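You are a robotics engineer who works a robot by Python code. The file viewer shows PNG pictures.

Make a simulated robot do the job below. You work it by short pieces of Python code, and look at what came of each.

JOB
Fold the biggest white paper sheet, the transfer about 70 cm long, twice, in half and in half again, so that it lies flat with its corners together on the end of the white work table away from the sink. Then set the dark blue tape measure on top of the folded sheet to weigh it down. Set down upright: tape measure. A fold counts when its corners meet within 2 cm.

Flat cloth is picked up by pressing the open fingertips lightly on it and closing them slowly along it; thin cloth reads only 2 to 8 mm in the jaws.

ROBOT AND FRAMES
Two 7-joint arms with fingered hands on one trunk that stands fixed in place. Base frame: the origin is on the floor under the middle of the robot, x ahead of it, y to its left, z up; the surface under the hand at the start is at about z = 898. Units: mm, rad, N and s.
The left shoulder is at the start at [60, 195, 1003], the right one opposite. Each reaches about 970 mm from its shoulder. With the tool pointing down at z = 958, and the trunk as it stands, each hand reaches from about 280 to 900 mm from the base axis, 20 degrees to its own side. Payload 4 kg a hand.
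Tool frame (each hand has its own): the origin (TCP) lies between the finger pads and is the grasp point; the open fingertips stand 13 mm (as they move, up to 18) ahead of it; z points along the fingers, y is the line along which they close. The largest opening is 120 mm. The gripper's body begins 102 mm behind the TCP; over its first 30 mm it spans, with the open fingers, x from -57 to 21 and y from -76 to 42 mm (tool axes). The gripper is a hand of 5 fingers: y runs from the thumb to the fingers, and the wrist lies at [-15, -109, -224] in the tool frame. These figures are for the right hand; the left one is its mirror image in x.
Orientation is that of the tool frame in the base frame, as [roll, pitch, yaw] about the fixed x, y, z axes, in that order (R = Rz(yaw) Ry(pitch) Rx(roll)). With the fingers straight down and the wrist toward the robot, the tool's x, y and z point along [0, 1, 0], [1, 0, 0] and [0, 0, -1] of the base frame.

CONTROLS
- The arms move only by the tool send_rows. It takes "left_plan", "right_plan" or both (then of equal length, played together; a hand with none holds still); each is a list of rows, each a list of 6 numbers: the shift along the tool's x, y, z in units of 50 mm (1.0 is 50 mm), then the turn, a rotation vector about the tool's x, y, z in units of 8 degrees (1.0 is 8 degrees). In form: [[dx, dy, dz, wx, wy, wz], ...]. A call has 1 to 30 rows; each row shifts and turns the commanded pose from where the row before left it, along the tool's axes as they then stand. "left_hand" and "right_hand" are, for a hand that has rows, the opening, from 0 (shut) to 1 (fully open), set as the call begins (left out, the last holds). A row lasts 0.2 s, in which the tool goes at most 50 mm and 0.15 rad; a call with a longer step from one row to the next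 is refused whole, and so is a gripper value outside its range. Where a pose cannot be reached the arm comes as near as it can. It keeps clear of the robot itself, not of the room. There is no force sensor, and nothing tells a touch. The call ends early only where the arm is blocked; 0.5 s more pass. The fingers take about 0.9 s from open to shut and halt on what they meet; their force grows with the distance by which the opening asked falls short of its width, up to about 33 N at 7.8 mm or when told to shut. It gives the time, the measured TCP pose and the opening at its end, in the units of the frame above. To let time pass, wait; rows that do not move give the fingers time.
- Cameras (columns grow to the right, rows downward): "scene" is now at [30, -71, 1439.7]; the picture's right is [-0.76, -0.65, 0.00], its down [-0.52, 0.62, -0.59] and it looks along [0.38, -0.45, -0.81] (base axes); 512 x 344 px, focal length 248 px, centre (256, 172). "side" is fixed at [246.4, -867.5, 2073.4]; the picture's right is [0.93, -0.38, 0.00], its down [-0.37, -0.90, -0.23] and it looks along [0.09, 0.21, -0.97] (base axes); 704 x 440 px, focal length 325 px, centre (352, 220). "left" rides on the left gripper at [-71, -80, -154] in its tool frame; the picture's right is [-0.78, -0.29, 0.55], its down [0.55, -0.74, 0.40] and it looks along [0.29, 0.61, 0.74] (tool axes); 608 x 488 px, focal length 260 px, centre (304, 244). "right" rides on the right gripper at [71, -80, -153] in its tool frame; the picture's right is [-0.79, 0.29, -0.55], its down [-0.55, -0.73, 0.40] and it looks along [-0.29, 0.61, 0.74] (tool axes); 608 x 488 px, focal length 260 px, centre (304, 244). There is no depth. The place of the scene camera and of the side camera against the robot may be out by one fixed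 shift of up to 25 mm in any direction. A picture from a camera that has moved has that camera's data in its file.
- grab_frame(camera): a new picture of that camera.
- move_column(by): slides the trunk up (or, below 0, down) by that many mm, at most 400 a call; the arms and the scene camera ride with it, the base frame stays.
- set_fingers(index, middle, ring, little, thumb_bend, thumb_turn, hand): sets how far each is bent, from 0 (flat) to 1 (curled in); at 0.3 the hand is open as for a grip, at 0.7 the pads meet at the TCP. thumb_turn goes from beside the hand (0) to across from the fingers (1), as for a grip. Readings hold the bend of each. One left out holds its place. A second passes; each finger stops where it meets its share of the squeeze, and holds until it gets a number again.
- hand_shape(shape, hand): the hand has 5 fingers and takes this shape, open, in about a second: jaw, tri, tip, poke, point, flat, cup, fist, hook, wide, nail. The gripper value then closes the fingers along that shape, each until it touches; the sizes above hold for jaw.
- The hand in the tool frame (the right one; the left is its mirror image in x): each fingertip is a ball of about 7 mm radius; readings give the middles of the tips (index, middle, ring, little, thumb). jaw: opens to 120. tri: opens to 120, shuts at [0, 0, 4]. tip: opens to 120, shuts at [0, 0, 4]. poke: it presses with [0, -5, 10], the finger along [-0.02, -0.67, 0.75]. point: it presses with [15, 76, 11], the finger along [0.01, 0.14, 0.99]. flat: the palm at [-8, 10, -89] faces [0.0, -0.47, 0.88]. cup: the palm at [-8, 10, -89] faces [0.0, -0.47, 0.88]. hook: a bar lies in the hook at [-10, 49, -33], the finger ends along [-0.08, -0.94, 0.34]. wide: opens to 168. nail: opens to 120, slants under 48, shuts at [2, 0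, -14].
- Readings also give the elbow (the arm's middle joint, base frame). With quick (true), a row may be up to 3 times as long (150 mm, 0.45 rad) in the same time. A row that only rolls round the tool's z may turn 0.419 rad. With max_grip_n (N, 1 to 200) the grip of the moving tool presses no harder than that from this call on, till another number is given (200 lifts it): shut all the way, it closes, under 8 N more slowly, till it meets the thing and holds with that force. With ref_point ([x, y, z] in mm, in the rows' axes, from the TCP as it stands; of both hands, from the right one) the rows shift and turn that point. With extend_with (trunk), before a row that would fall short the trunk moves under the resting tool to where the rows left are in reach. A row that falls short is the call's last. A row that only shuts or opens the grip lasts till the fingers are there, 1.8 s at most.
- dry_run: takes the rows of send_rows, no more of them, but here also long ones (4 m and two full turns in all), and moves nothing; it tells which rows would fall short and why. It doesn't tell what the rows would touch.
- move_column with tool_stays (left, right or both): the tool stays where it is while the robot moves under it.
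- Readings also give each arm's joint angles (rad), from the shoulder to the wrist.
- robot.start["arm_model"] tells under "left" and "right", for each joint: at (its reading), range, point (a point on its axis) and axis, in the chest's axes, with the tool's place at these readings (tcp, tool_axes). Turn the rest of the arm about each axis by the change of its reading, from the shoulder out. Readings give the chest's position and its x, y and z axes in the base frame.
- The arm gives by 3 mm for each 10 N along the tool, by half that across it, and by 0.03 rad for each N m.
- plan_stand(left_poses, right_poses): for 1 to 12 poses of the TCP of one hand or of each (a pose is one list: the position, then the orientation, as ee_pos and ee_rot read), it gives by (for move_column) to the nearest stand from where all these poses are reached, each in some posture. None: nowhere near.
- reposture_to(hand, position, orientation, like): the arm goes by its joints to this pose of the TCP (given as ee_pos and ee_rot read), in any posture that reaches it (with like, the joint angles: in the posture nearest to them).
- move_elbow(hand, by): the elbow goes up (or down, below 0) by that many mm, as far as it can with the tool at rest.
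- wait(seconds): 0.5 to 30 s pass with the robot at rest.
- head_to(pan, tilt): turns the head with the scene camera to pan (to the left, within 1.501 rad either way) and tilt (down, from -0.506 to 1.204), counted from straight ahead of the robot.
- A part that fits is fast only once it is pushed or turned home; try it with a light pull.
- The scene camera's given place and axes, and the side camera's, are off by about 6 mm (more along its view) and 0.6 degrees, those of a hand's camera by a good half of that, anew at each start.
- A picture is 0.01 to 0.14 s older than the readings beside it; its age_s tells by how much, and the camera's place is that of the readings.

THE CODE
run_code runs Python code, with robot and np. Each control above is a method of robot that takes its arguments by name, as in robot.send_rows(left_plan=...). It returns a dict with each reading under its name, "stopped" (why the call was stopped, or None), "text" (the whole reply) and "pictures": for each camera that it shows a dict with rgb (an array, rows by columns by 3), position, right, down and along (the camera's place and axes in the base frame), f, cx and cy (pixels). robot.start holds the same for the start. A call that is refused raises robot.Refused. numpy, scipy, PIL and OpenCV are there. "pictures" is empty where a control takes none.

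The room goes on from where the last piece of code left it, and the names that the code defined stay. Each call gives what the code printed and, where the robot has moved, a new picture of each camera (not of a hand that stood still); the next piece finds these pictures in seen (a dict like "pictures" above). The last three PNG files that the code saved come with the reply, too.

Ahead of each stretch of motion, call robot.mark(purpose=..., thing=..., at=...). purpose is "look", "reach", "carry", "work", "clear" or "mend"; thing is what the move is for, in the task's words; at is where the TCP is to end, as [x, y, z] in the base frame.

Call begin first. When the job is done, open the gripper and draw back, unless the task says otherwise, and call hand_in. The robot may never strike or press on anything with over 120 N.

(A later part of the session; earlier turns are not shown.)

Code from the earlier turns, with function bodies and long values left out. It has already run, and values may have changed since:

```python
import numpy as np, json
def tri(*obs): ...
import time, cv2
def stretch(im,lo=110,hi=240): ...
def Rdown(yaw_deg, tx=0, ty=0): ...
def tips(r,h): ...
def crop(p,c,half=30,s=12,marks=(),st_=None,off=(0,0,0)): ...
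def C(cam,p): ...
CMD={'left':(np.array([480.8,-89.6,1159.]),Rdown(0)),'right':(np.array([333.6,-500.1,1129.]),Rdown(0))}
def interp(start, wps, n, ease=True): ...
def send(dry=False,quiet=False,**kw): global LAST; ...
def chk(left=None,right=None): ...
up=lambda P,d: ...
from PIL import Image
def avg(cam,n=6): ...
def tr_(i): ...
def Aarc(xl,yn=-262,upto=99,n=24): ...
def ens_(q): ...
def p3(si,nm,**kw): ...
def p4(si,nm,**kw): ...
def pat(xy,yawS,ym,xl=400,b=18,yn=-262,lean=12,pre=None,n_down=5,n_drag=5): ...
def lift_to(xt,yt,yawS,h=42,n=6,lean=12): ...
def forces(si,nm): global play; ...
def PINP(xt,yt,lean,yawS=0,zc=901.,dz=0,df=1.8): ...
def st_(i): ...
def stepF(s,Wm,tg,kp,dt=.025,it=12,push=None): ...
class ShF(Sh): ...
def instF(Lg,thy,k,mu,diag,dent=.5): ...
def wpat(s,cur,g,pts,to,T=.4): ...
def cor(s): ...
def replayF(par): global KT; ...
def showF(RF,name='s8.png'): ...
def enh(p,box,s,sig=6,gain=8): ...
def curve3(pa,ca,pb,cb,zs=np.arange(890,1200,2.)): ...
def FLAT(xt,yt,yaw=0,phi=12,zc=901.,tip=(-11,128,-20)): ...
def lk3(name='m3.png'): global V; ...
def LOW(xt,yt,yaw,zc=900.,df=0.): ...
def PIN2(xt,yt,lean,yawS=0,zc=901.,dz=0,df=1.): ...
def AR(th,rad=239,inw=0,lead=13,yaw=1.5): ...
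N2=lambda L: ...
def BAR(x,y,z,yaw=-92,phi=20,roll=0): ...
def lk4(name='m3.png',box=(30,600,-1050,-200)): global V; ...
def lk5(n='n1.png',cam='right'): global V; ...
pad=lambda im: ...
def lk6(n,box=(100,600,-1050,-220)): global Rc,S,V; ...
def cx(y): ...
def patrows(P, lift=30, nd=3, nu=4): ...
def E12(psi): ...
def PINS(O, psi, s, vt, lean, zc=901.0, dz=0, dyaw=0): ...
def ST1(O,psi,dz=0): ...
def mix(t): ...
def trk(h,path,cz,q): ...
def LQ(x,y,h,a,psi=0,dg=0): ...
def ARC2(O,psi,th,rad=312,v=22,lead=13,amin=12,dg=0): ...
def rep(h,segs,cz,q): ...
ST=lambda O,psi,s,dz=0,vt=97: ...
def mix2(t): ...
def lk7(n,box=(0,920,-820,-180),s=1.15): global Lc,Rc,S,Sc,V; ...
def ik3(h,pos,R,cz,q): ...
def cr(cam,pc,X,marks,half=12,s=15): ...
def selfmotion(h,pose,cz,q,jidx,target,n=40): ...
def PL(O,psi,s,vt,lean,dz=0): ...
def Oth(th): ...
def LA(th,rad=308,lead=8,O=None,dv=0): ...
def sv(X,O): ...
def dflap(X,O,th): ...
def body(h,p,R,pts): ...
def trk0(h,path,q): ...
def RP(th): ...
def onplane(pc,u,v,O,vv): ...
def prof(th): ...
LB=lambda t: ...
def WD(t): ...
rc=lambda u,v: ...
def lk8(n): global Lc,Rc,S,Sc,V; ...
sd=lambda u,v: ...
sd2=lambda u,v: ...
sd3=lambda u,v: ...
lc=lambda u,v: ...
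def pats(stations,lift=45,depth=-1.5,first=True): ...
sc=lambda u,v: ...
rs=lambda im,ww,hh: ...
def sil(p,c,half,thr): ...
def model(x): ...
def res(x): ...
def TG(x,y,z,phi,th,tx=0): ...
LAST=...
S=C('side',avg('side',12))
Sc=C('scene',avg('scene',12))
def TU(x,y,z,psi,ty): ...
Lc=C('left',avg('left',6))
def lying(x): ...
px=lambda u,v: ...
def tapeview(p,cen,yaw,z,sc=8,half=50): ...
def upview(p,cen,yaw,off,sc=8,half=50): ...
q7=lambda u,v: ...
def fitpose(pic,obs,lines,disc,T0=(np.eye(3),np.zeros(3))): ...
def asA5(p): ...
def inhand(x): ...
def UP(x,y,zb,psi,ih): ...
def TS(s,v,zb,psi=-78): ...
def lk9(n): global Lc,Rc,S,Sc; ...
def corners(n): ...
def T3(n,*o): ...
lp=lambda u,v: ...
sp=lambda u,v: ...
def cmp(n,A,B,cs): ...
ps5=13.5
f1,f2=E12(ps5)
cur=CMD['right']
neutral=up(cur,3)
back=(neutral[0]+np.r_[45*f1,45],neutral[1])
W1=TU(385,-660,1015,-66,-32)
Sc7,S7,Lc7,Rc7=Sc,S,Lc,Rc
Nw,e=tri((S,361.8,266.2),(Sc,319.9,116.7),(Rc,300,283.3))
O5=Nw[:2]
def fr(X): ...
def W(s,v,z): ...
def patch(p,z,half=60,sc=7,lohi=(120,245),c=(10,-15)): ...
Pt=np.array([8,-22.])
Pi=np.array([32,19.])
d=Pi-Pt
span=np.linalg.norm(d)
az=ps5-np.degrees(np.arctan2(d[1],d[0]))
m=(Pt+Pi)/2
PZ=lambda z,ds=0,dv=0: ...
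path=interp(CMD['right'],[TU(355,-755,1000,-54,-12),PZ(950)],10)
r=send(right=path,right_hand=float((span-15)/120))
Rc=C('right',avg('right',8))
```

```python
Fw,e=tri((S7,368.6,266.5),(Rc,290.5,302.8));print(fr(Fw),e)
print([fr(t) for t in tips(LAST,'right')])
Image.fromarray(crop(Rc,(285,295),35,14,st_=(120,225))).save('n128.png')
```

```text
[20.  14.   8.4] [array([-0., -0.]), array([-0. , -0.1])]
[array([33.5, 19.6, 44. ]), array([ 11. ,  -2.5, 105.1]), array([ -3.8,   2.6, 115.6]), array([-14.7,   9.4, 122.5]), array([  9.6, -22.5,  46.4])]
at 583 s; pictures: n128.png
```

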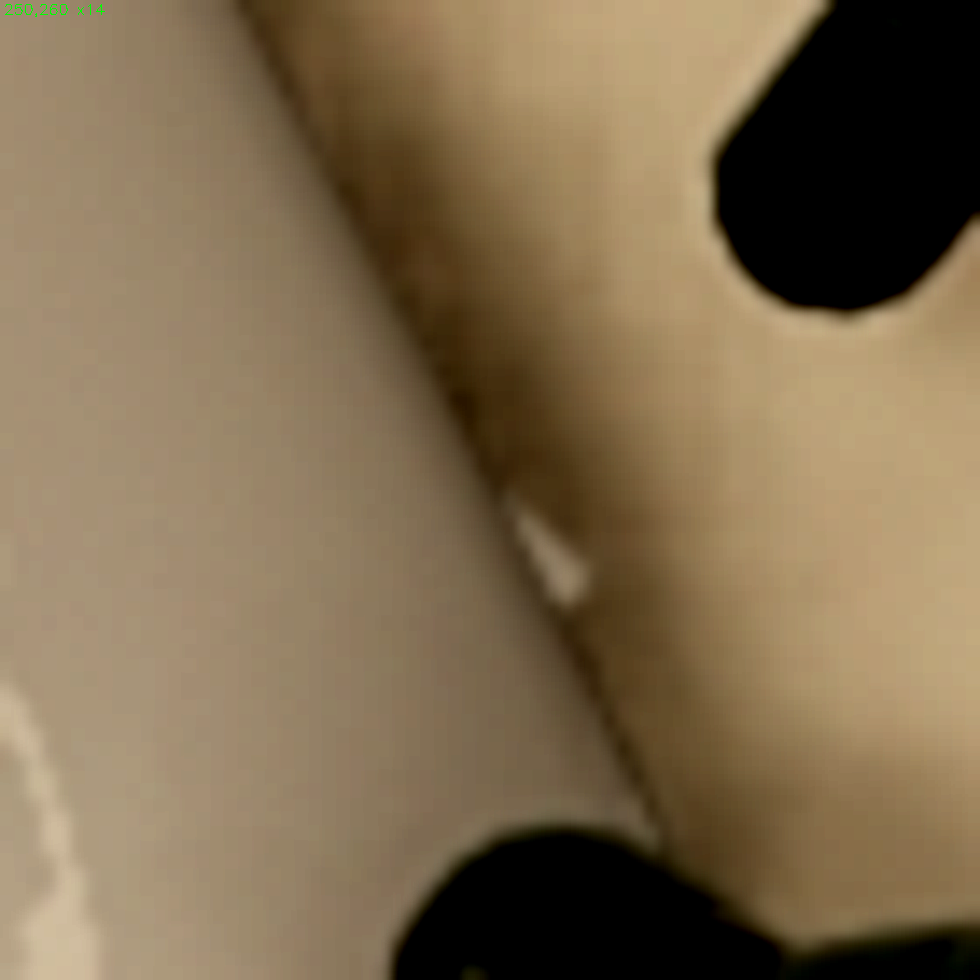

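```python
robot.mark(purpose='work',thing='crease corner of the folded sheet, pressed and squared',at=[float(v) for v in PZ(908)[0]])
r=send(right=[PZ(z,-1.2,0) for z in(940,929,920,914,910,908)]);print([fr(t) for t in tips(r,'right')][::4])
def lkp(n):
    global Rc,Sc,Lc,S
    Rc=C('right',avg('right',8));Sc=C('scene',avg('scene',6));Lc=C('left',avg('left',6));S=C('side',avg('side',6))
    a=np.hstack([crop(Rc,(295,310),105,4,st_=(40,230)),patch(Rc,902,lohi=(90,235))])
    b=np.hstack([rs(stretch(Lc['rgb'],70,240)[150:310,360:608],840,542),rs(stretch(Sc['rgb'],60,230)[80:177,190:340],840,542)])
    Image.fromarray(np.vstack([a,b])).save(n)
lkp('n129.png')
```

```text
t 585.3 stopped None chest 1168.6
right [ 333.9 -788.7  910.6] err [ 1.9 -0.2  2.6] rot [ 0.1 -0.2  0. ] w 34.1 elbow [145.9, -468.2, 1376.6]
[array([31.8, 19.5,  6.7]), array([  8. , -22.6,   8.9])]
at 585 s; pictures: scene, right, side, n129.png
```

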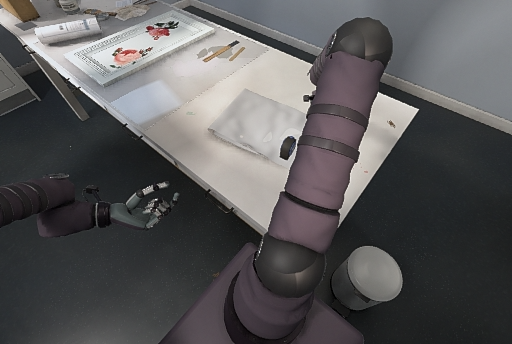

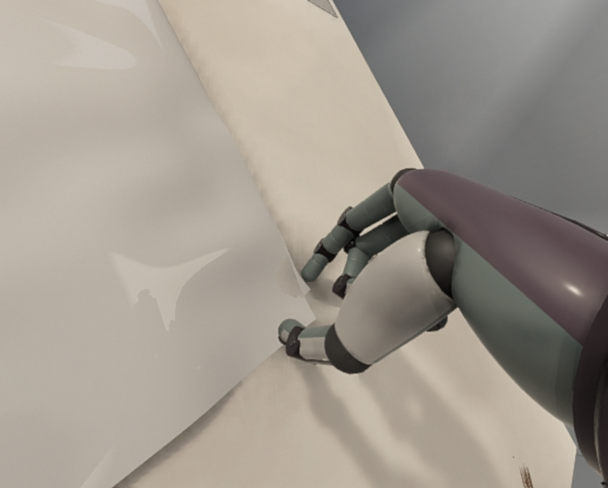

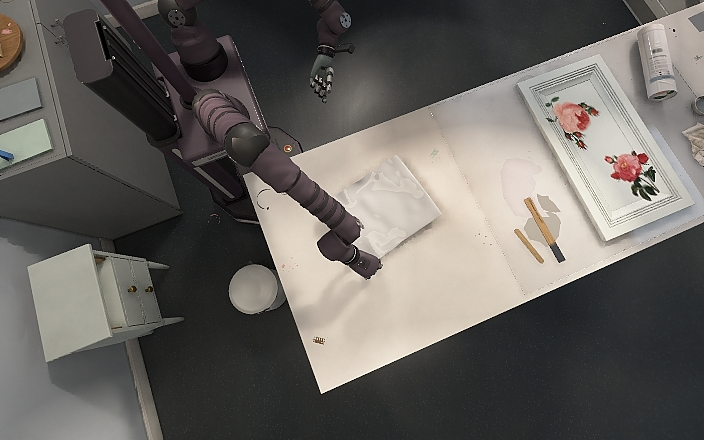

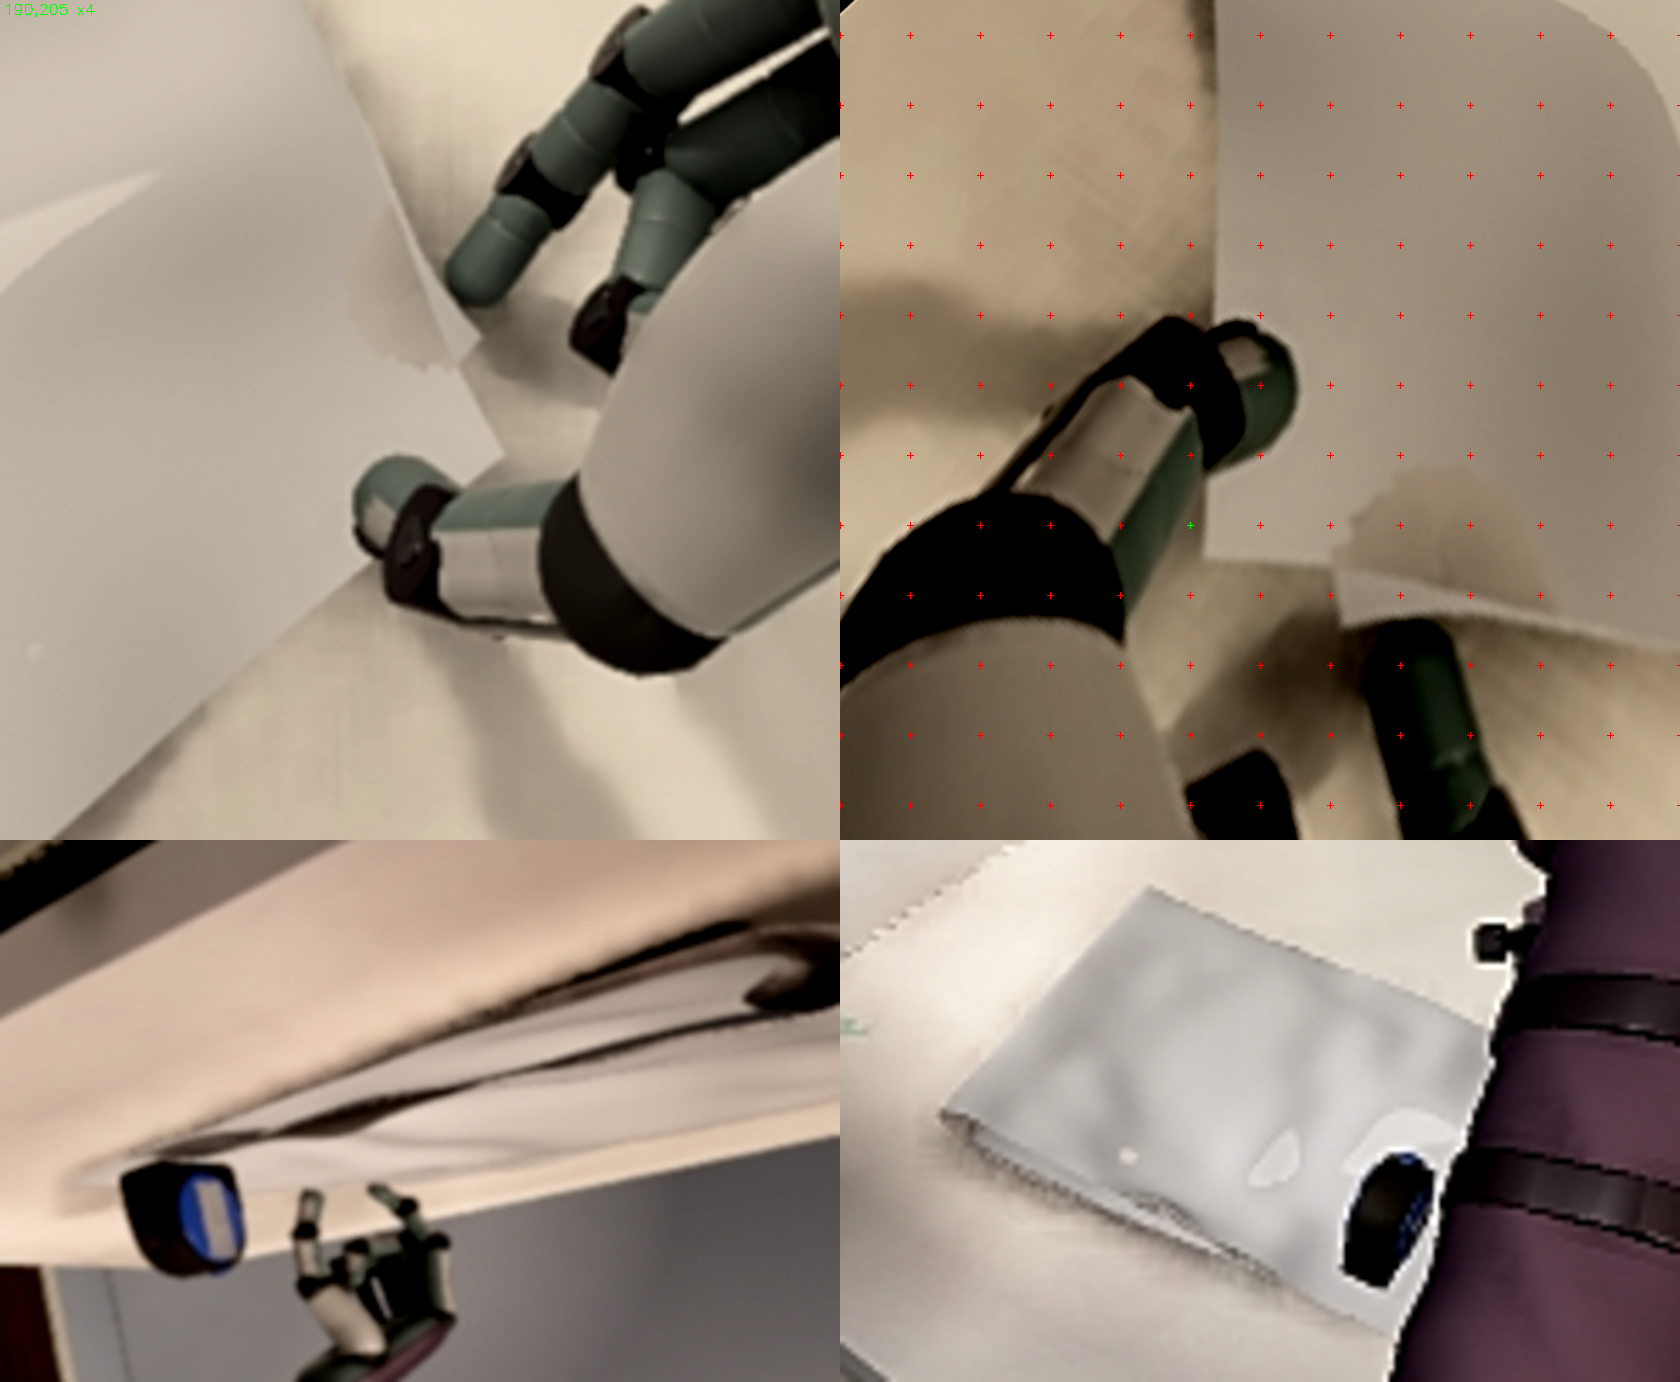

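```python
Rp0,Scp0,Lcp0=Rc,Sc,Lc
r=robot.set_fingers(thumb_bend=0.63,hand='right');LAST=r;print(r['right_bend'],r['right_fingertips'],[fr(t) for t in tips(r,'right')][::4])
lkp('n130.png')
```

```text
[0.59, 0.93, 0.95, 0.96, 0.6, 1.0] [[-0.6, 23.3, 4.9], [-9.0, -7.3, -56.1], [-24.3, -10.4, -66.5], [-37.2, -10.1, -73.4], [0.3, -21.5, 3.6]] [array([31.6, 19. ,  7.7]), array([  9.8, -20.2,   9.2])]
at 586 s; pictures: scene, right, side, n130.png
```

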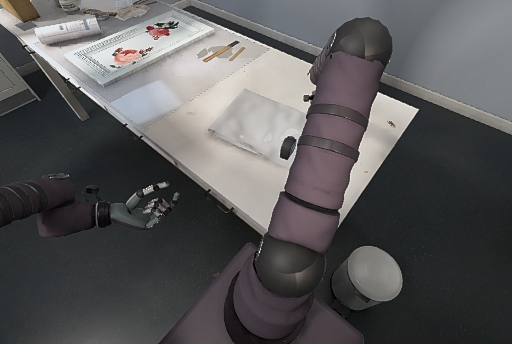

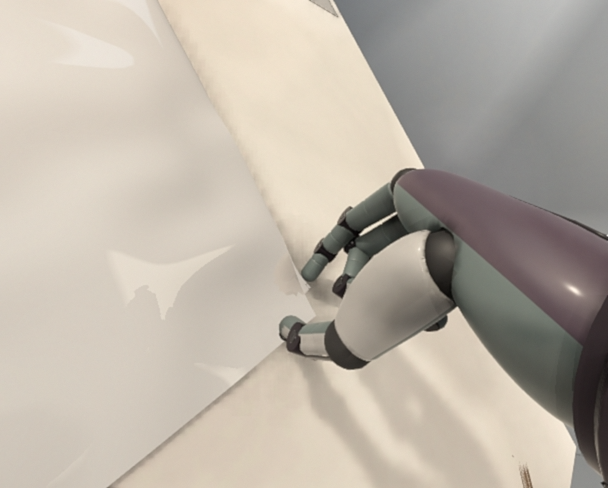

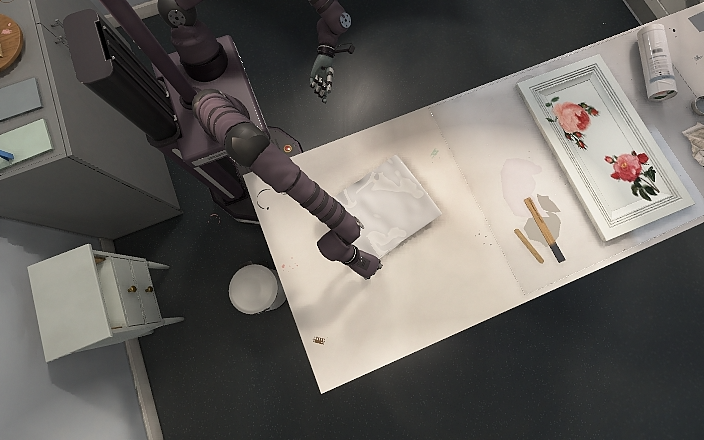

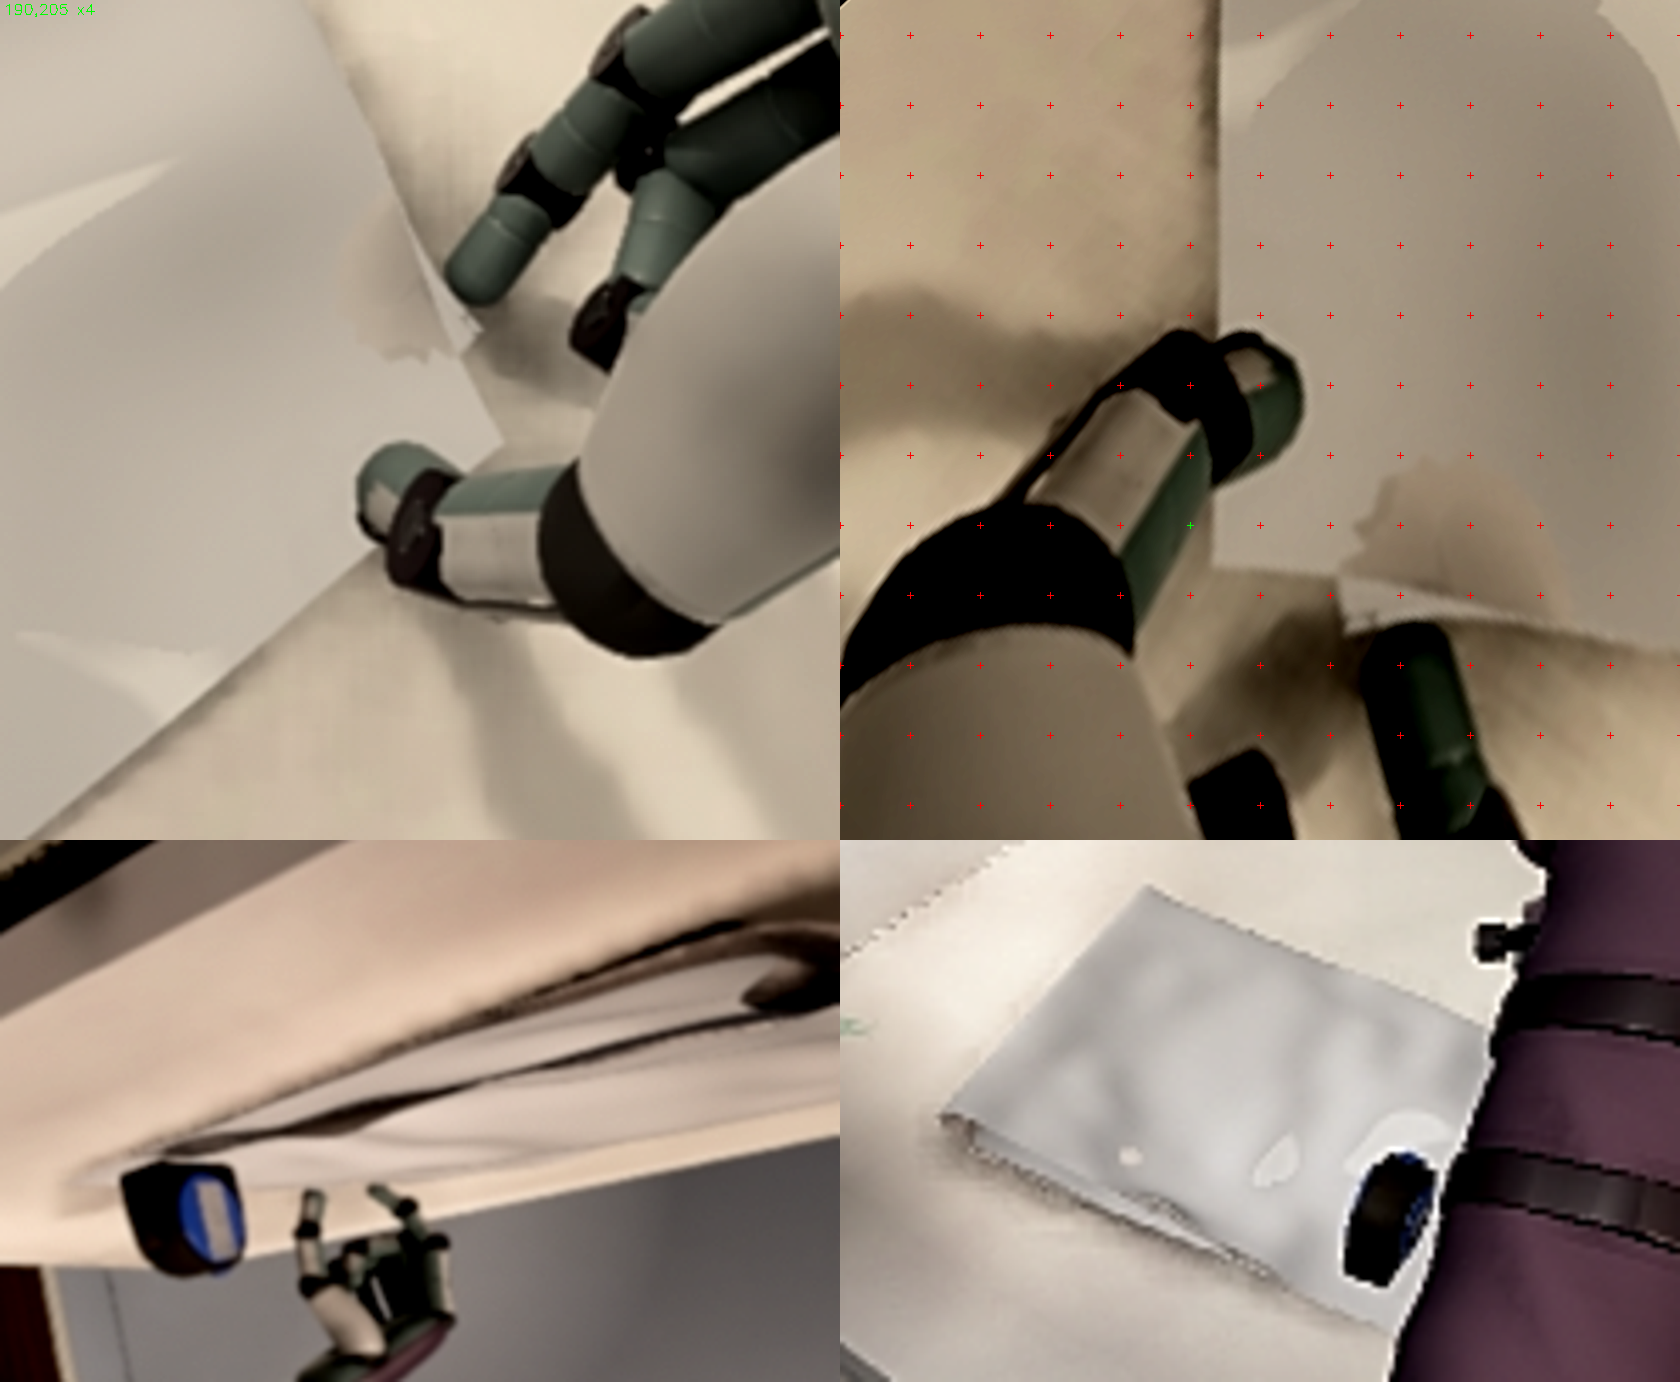

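```python
r=send(right=[PZ(908.6,-1.2,0)],max_grip_n=200);print(r['right_bend'],r['right_fingertips'][::4])
r=robot.set_fingers(thumb_bend=0.645,hand='right');LAST=r;print(r['right_bend'],r['right_fingertips'][::4],[fr(t) for t in tips(r,'right')][::4])
lkp('n131.png')
```

```text
t 586.5 stopped None chest 1168.6
right [ 333.6 -788.2  911.7] err [1.6 0.3 3.1] rot [ 0.2 -0.1  0. ] w 30.3 elbow [147.0, -468.7, 1376.8]
[0.59, 0.93, 0.95, 0.96, 0.6, 1.0] [[-0.6, 23.3, 4.9], [0.3, -21.5, 3.6]]
[0.59, 0.93, 0.95, 0.96, 0.62, 1.0] [[-0.6, 23.3, 4.9], [1.7, -20.9, 3.7]] [array([31.6, 19. ,  7.9]), array([ 11.3, -20.4,   9.3])]
at 587 s; pictures: scene, side, n131.png
```

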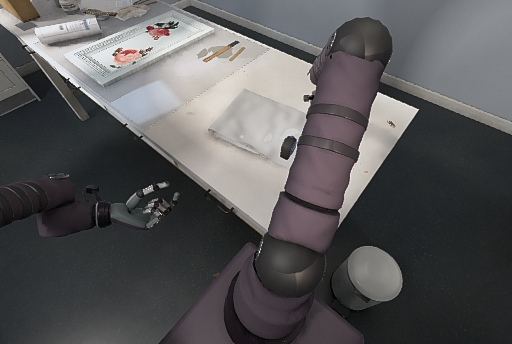

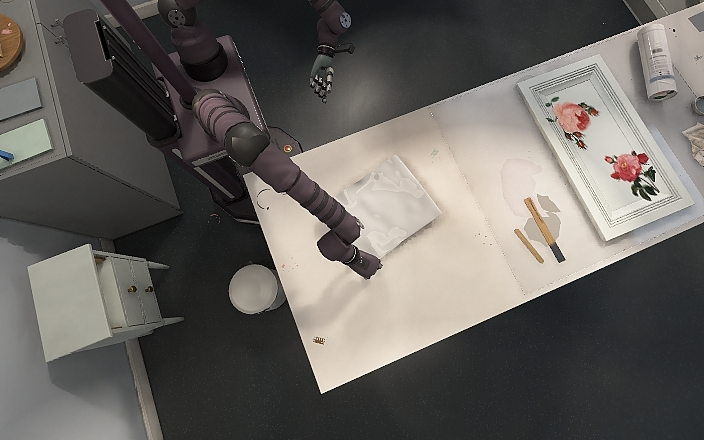

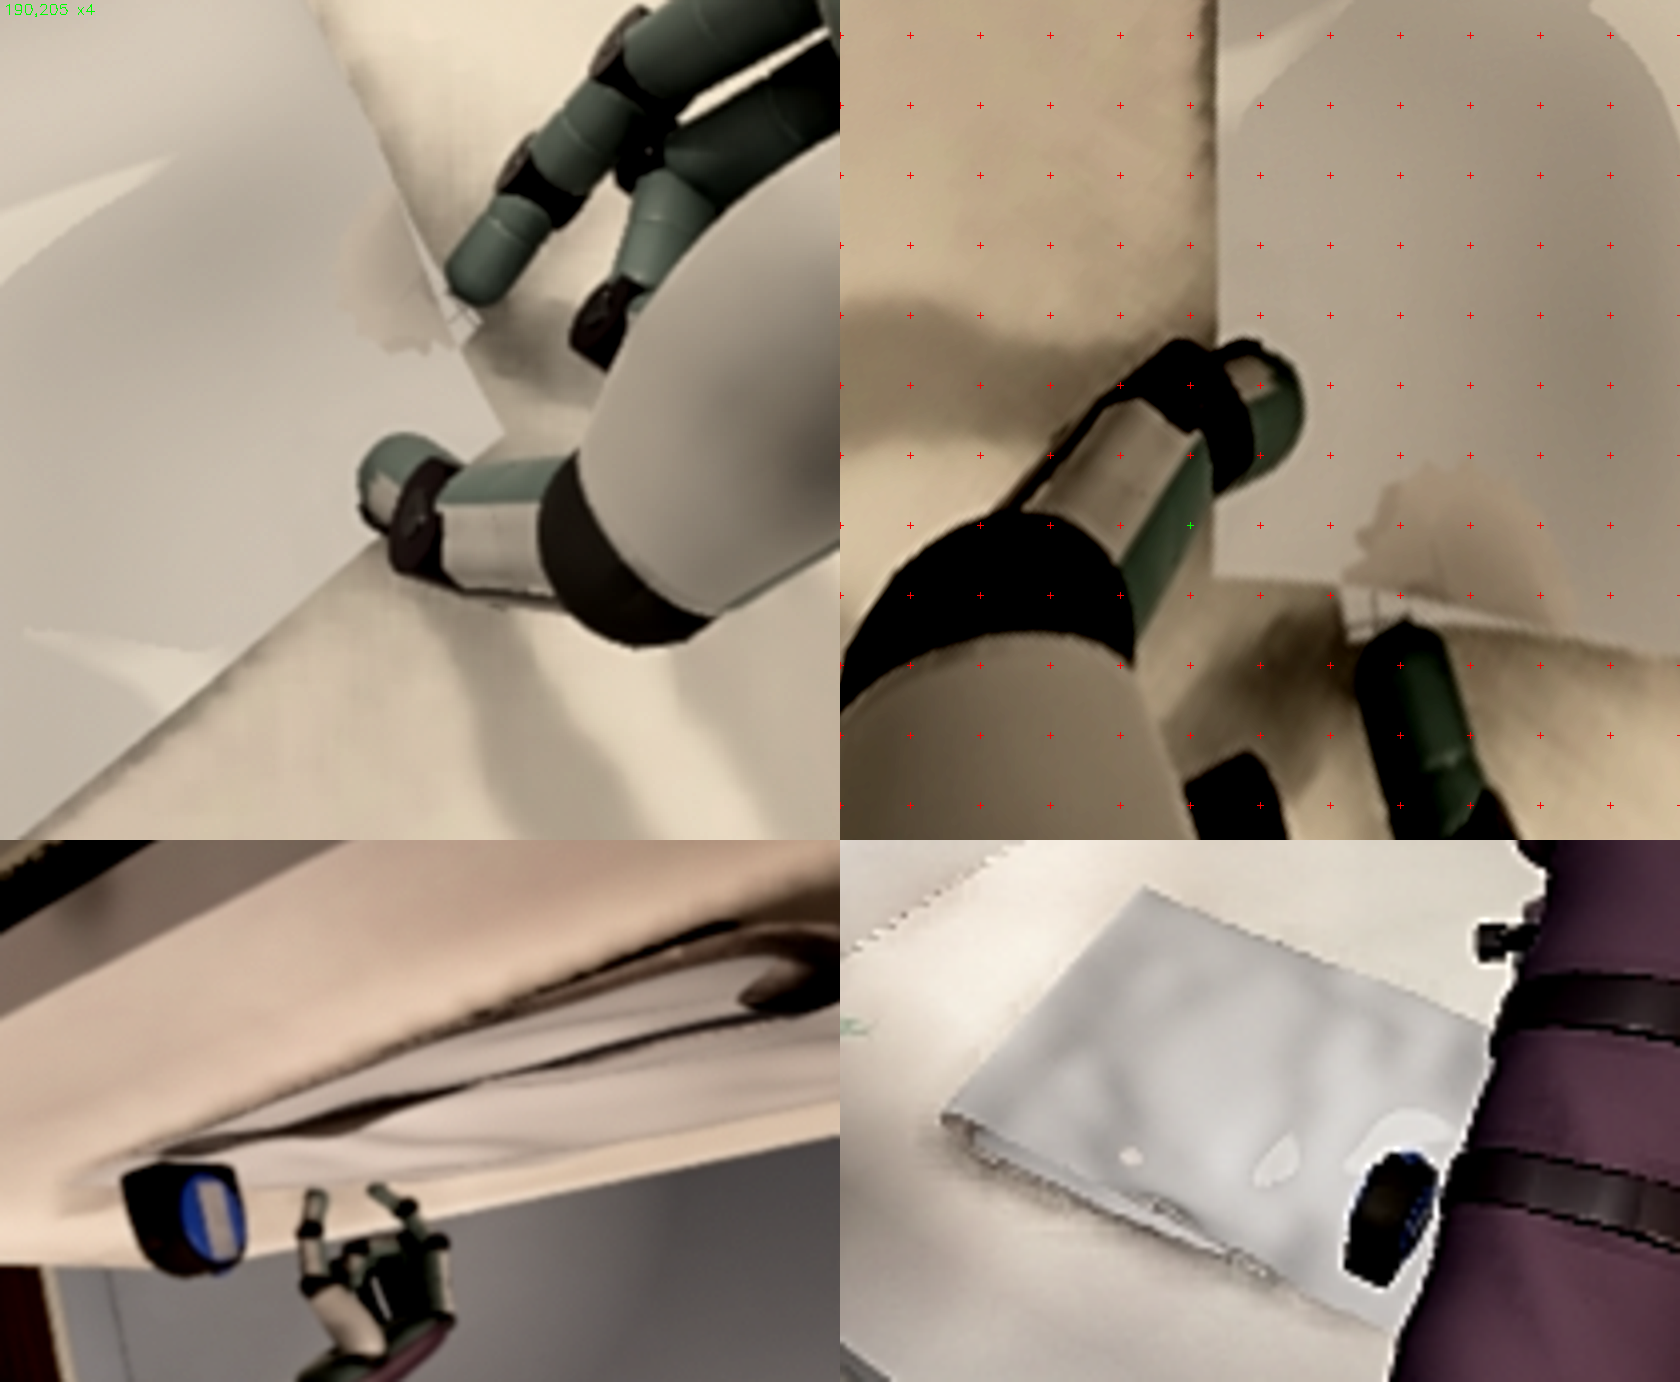

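```python
p_,R_=PZ(909.6,-1.2,0);th=np.array([1,-21,4.]);Rn=Rdown(az,3,0);PP=(p_+R_@th-Rn@th,Rn)
r=send(right=[PP]);print(r['right_bend'],r['right_fingertips'][::4],[fr(t) for t in tips(r,'right')][::4])
r=robot.set_fingers(thumb_bend=0.675,hand='right');LAST=r;print(r['right_bend'],r['right_fingertips'][::4],[fr(t) for t in tips(r,'right')][::4])
lkp('n132.png')
```

```text
t 588.1 stopped None chest 1168.6
right [ 333.4 -790.3  912.1] err [ 1.2 -1.6  3.6] rot [-0.2  0.1  0.1] w 25.5 elbow [158.8, -467.9, 1371.4]
[0.6, 0.93, 0.95, 0.96, 0.63, 1.0] [[-0.4, 22.7, 4.3], [0.4, -17.7, 3.8]] [array([30.7, 20.1,  7.7]), array([ 11.1, -15.1,  10.2])]
[0.6, 0.93, 0.95, 0.96, 0.66, 1.0] [[-0.4, 22.7, 4.3], [0.7, -14.6, 4.0]] [array([30.5, 20. ,  7.8]), array([ 12.7, -12.7,   9.9])]
at 589 s; pictures: scene, right, side, n132.png
```

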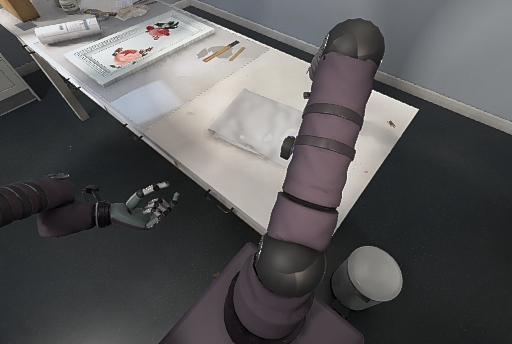

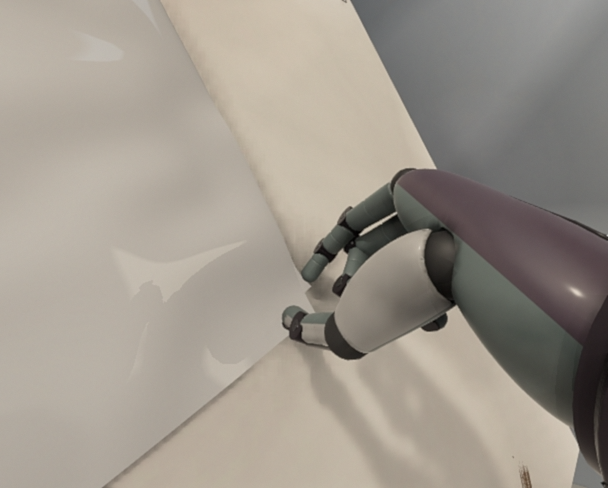

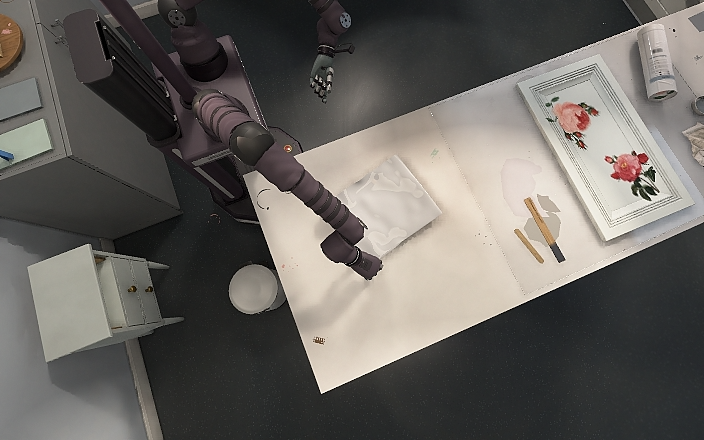

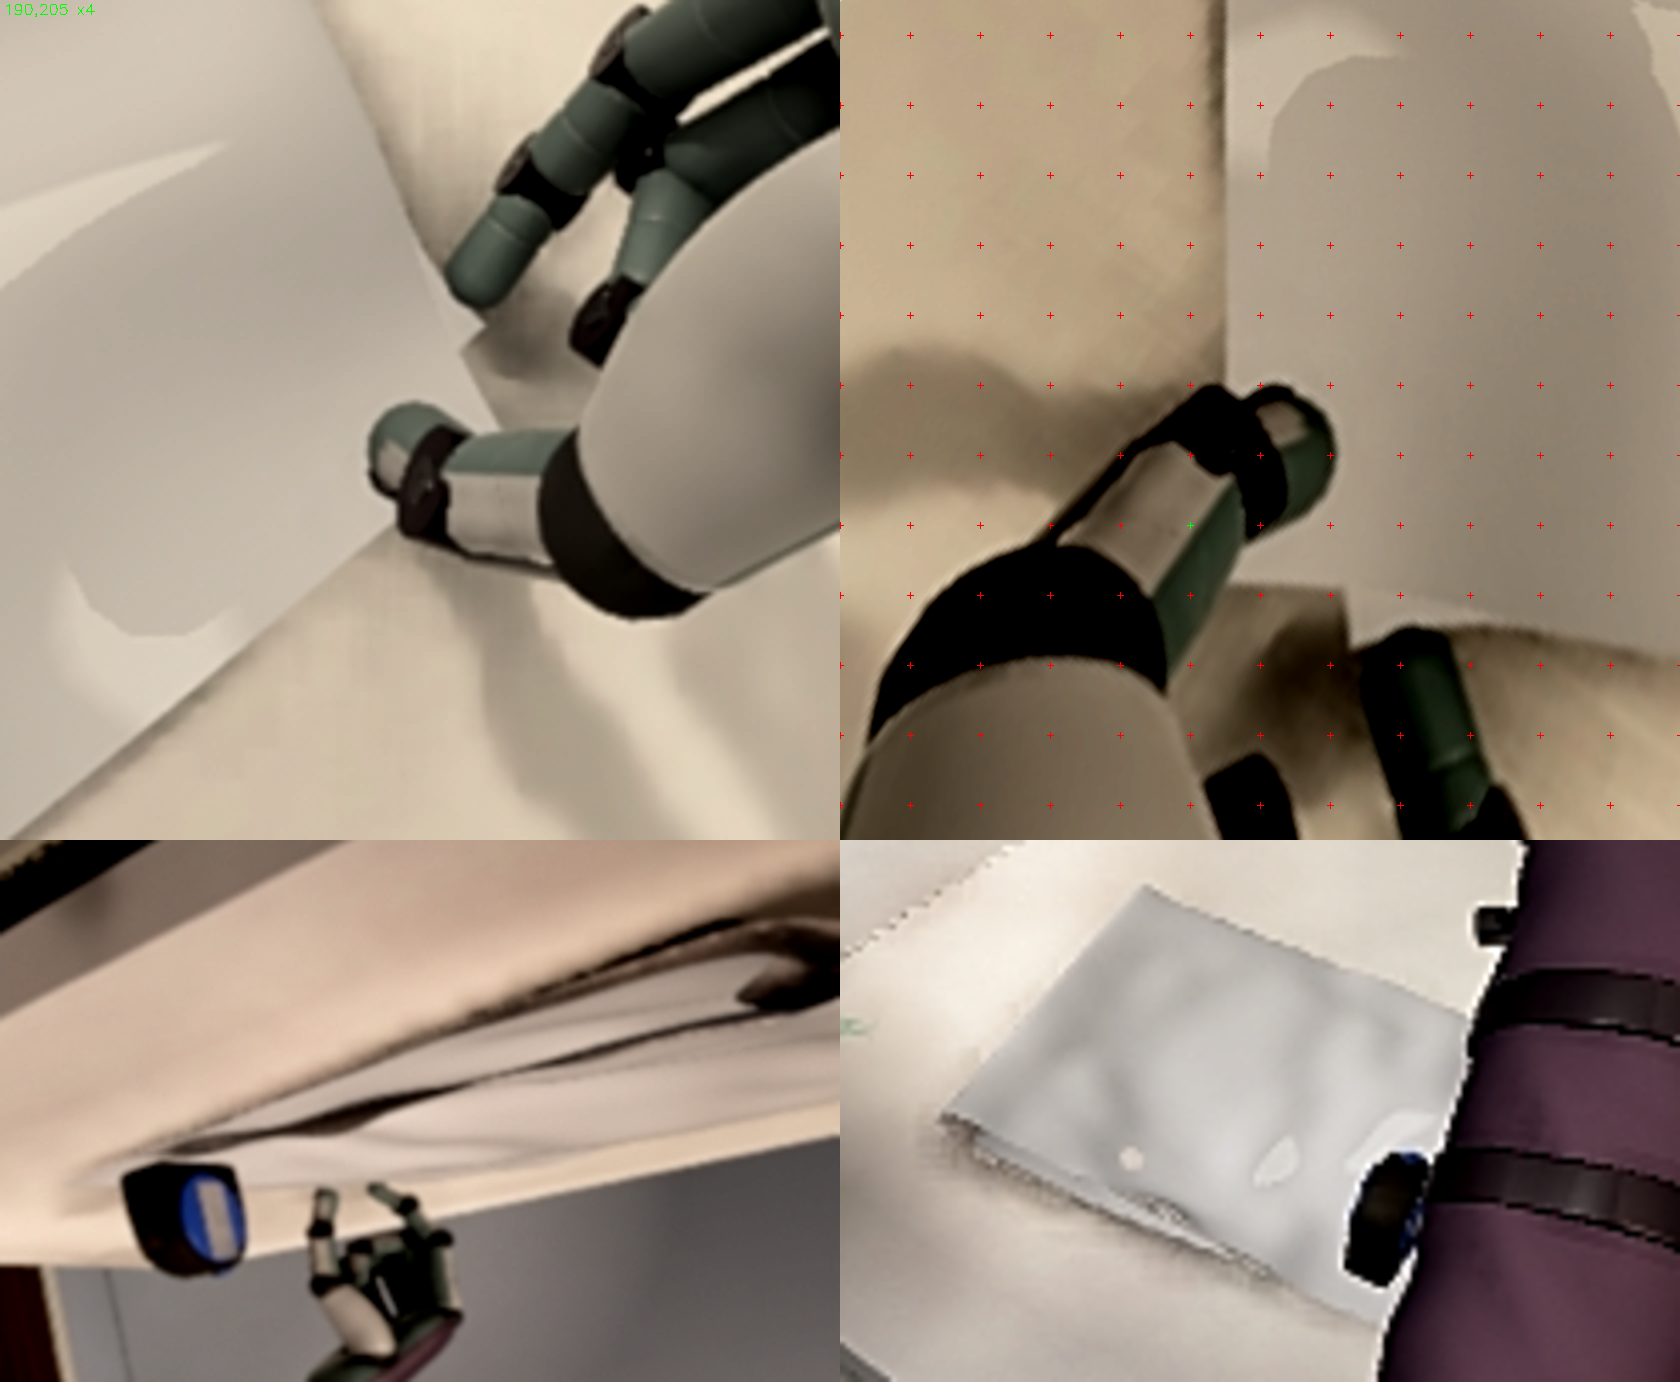

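```python
r=robot.set_fingers(thumb_bend=0.595,hand='right');print(r['right_bend'],r['right_fingertips'][::4],[fr(t) for t in tips(r,'right')][::4])
ix=np.array([-0.5,23,4.5]);Rm=Rdown(az,0.3,0);PP2=(PP[0]+PP[1]@ix-Rm@ix+[0,0,0.8],Rm)
r=send(right=[PP2]);print(r['right_fingertips'][::4],[fr(t) for t in tips(r,'right')][::4])
Ra=C('right',avg('right',6))
r=robot.set_fingers(thumb_bend=0.67,hand='right');LAST=r;print(r['right_bend'],r['right_fingertips'][::4],[fr(t) for t in tips(r,'right')][::4])
lkp('n133.png')
Image.fromarray(np.hstack([patch(p,902,half=30,sc=14,lohi=(110,235),c=(18,0)) for p in(Ra,Rc)])).save('n134.png')
```

```text
[0.6, 0.93, 0.95, 0.96, 0.6, 1.0] [[-0.4, 22.7, 4.3], [0.0, -24.0, 3.8]] [array([30.6, 20.3,  7.7]), array([  7.6, -20.3,  10.5])]
t 590.5 stopped None chest 1168.6
right [ 333. -790.  912.] err [ 1.  -1.5  3.8] rot [ 0.1 -0.1  0.1] w 31.4 elbow [150.1, -466.9, 1374.8]
[[0.2, 22.5, 4.3], [0.0, -24.0, 3.8]] [array([30.9, 19.5,  8.6]), array([  7.3, -20.6,   9.4])]
[0.58, 0.93, 0.95, 0.96, 0.65, 1.0] [[-0.3, 23.4, 4.7], [0.0, -17.4, 3.8]] [array([29.9, 20. ,  8. ]), array([  9.7, -15.5,   9.3])]
at 591 s; pictures: scene, right, side, n133.png, n134.png
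```

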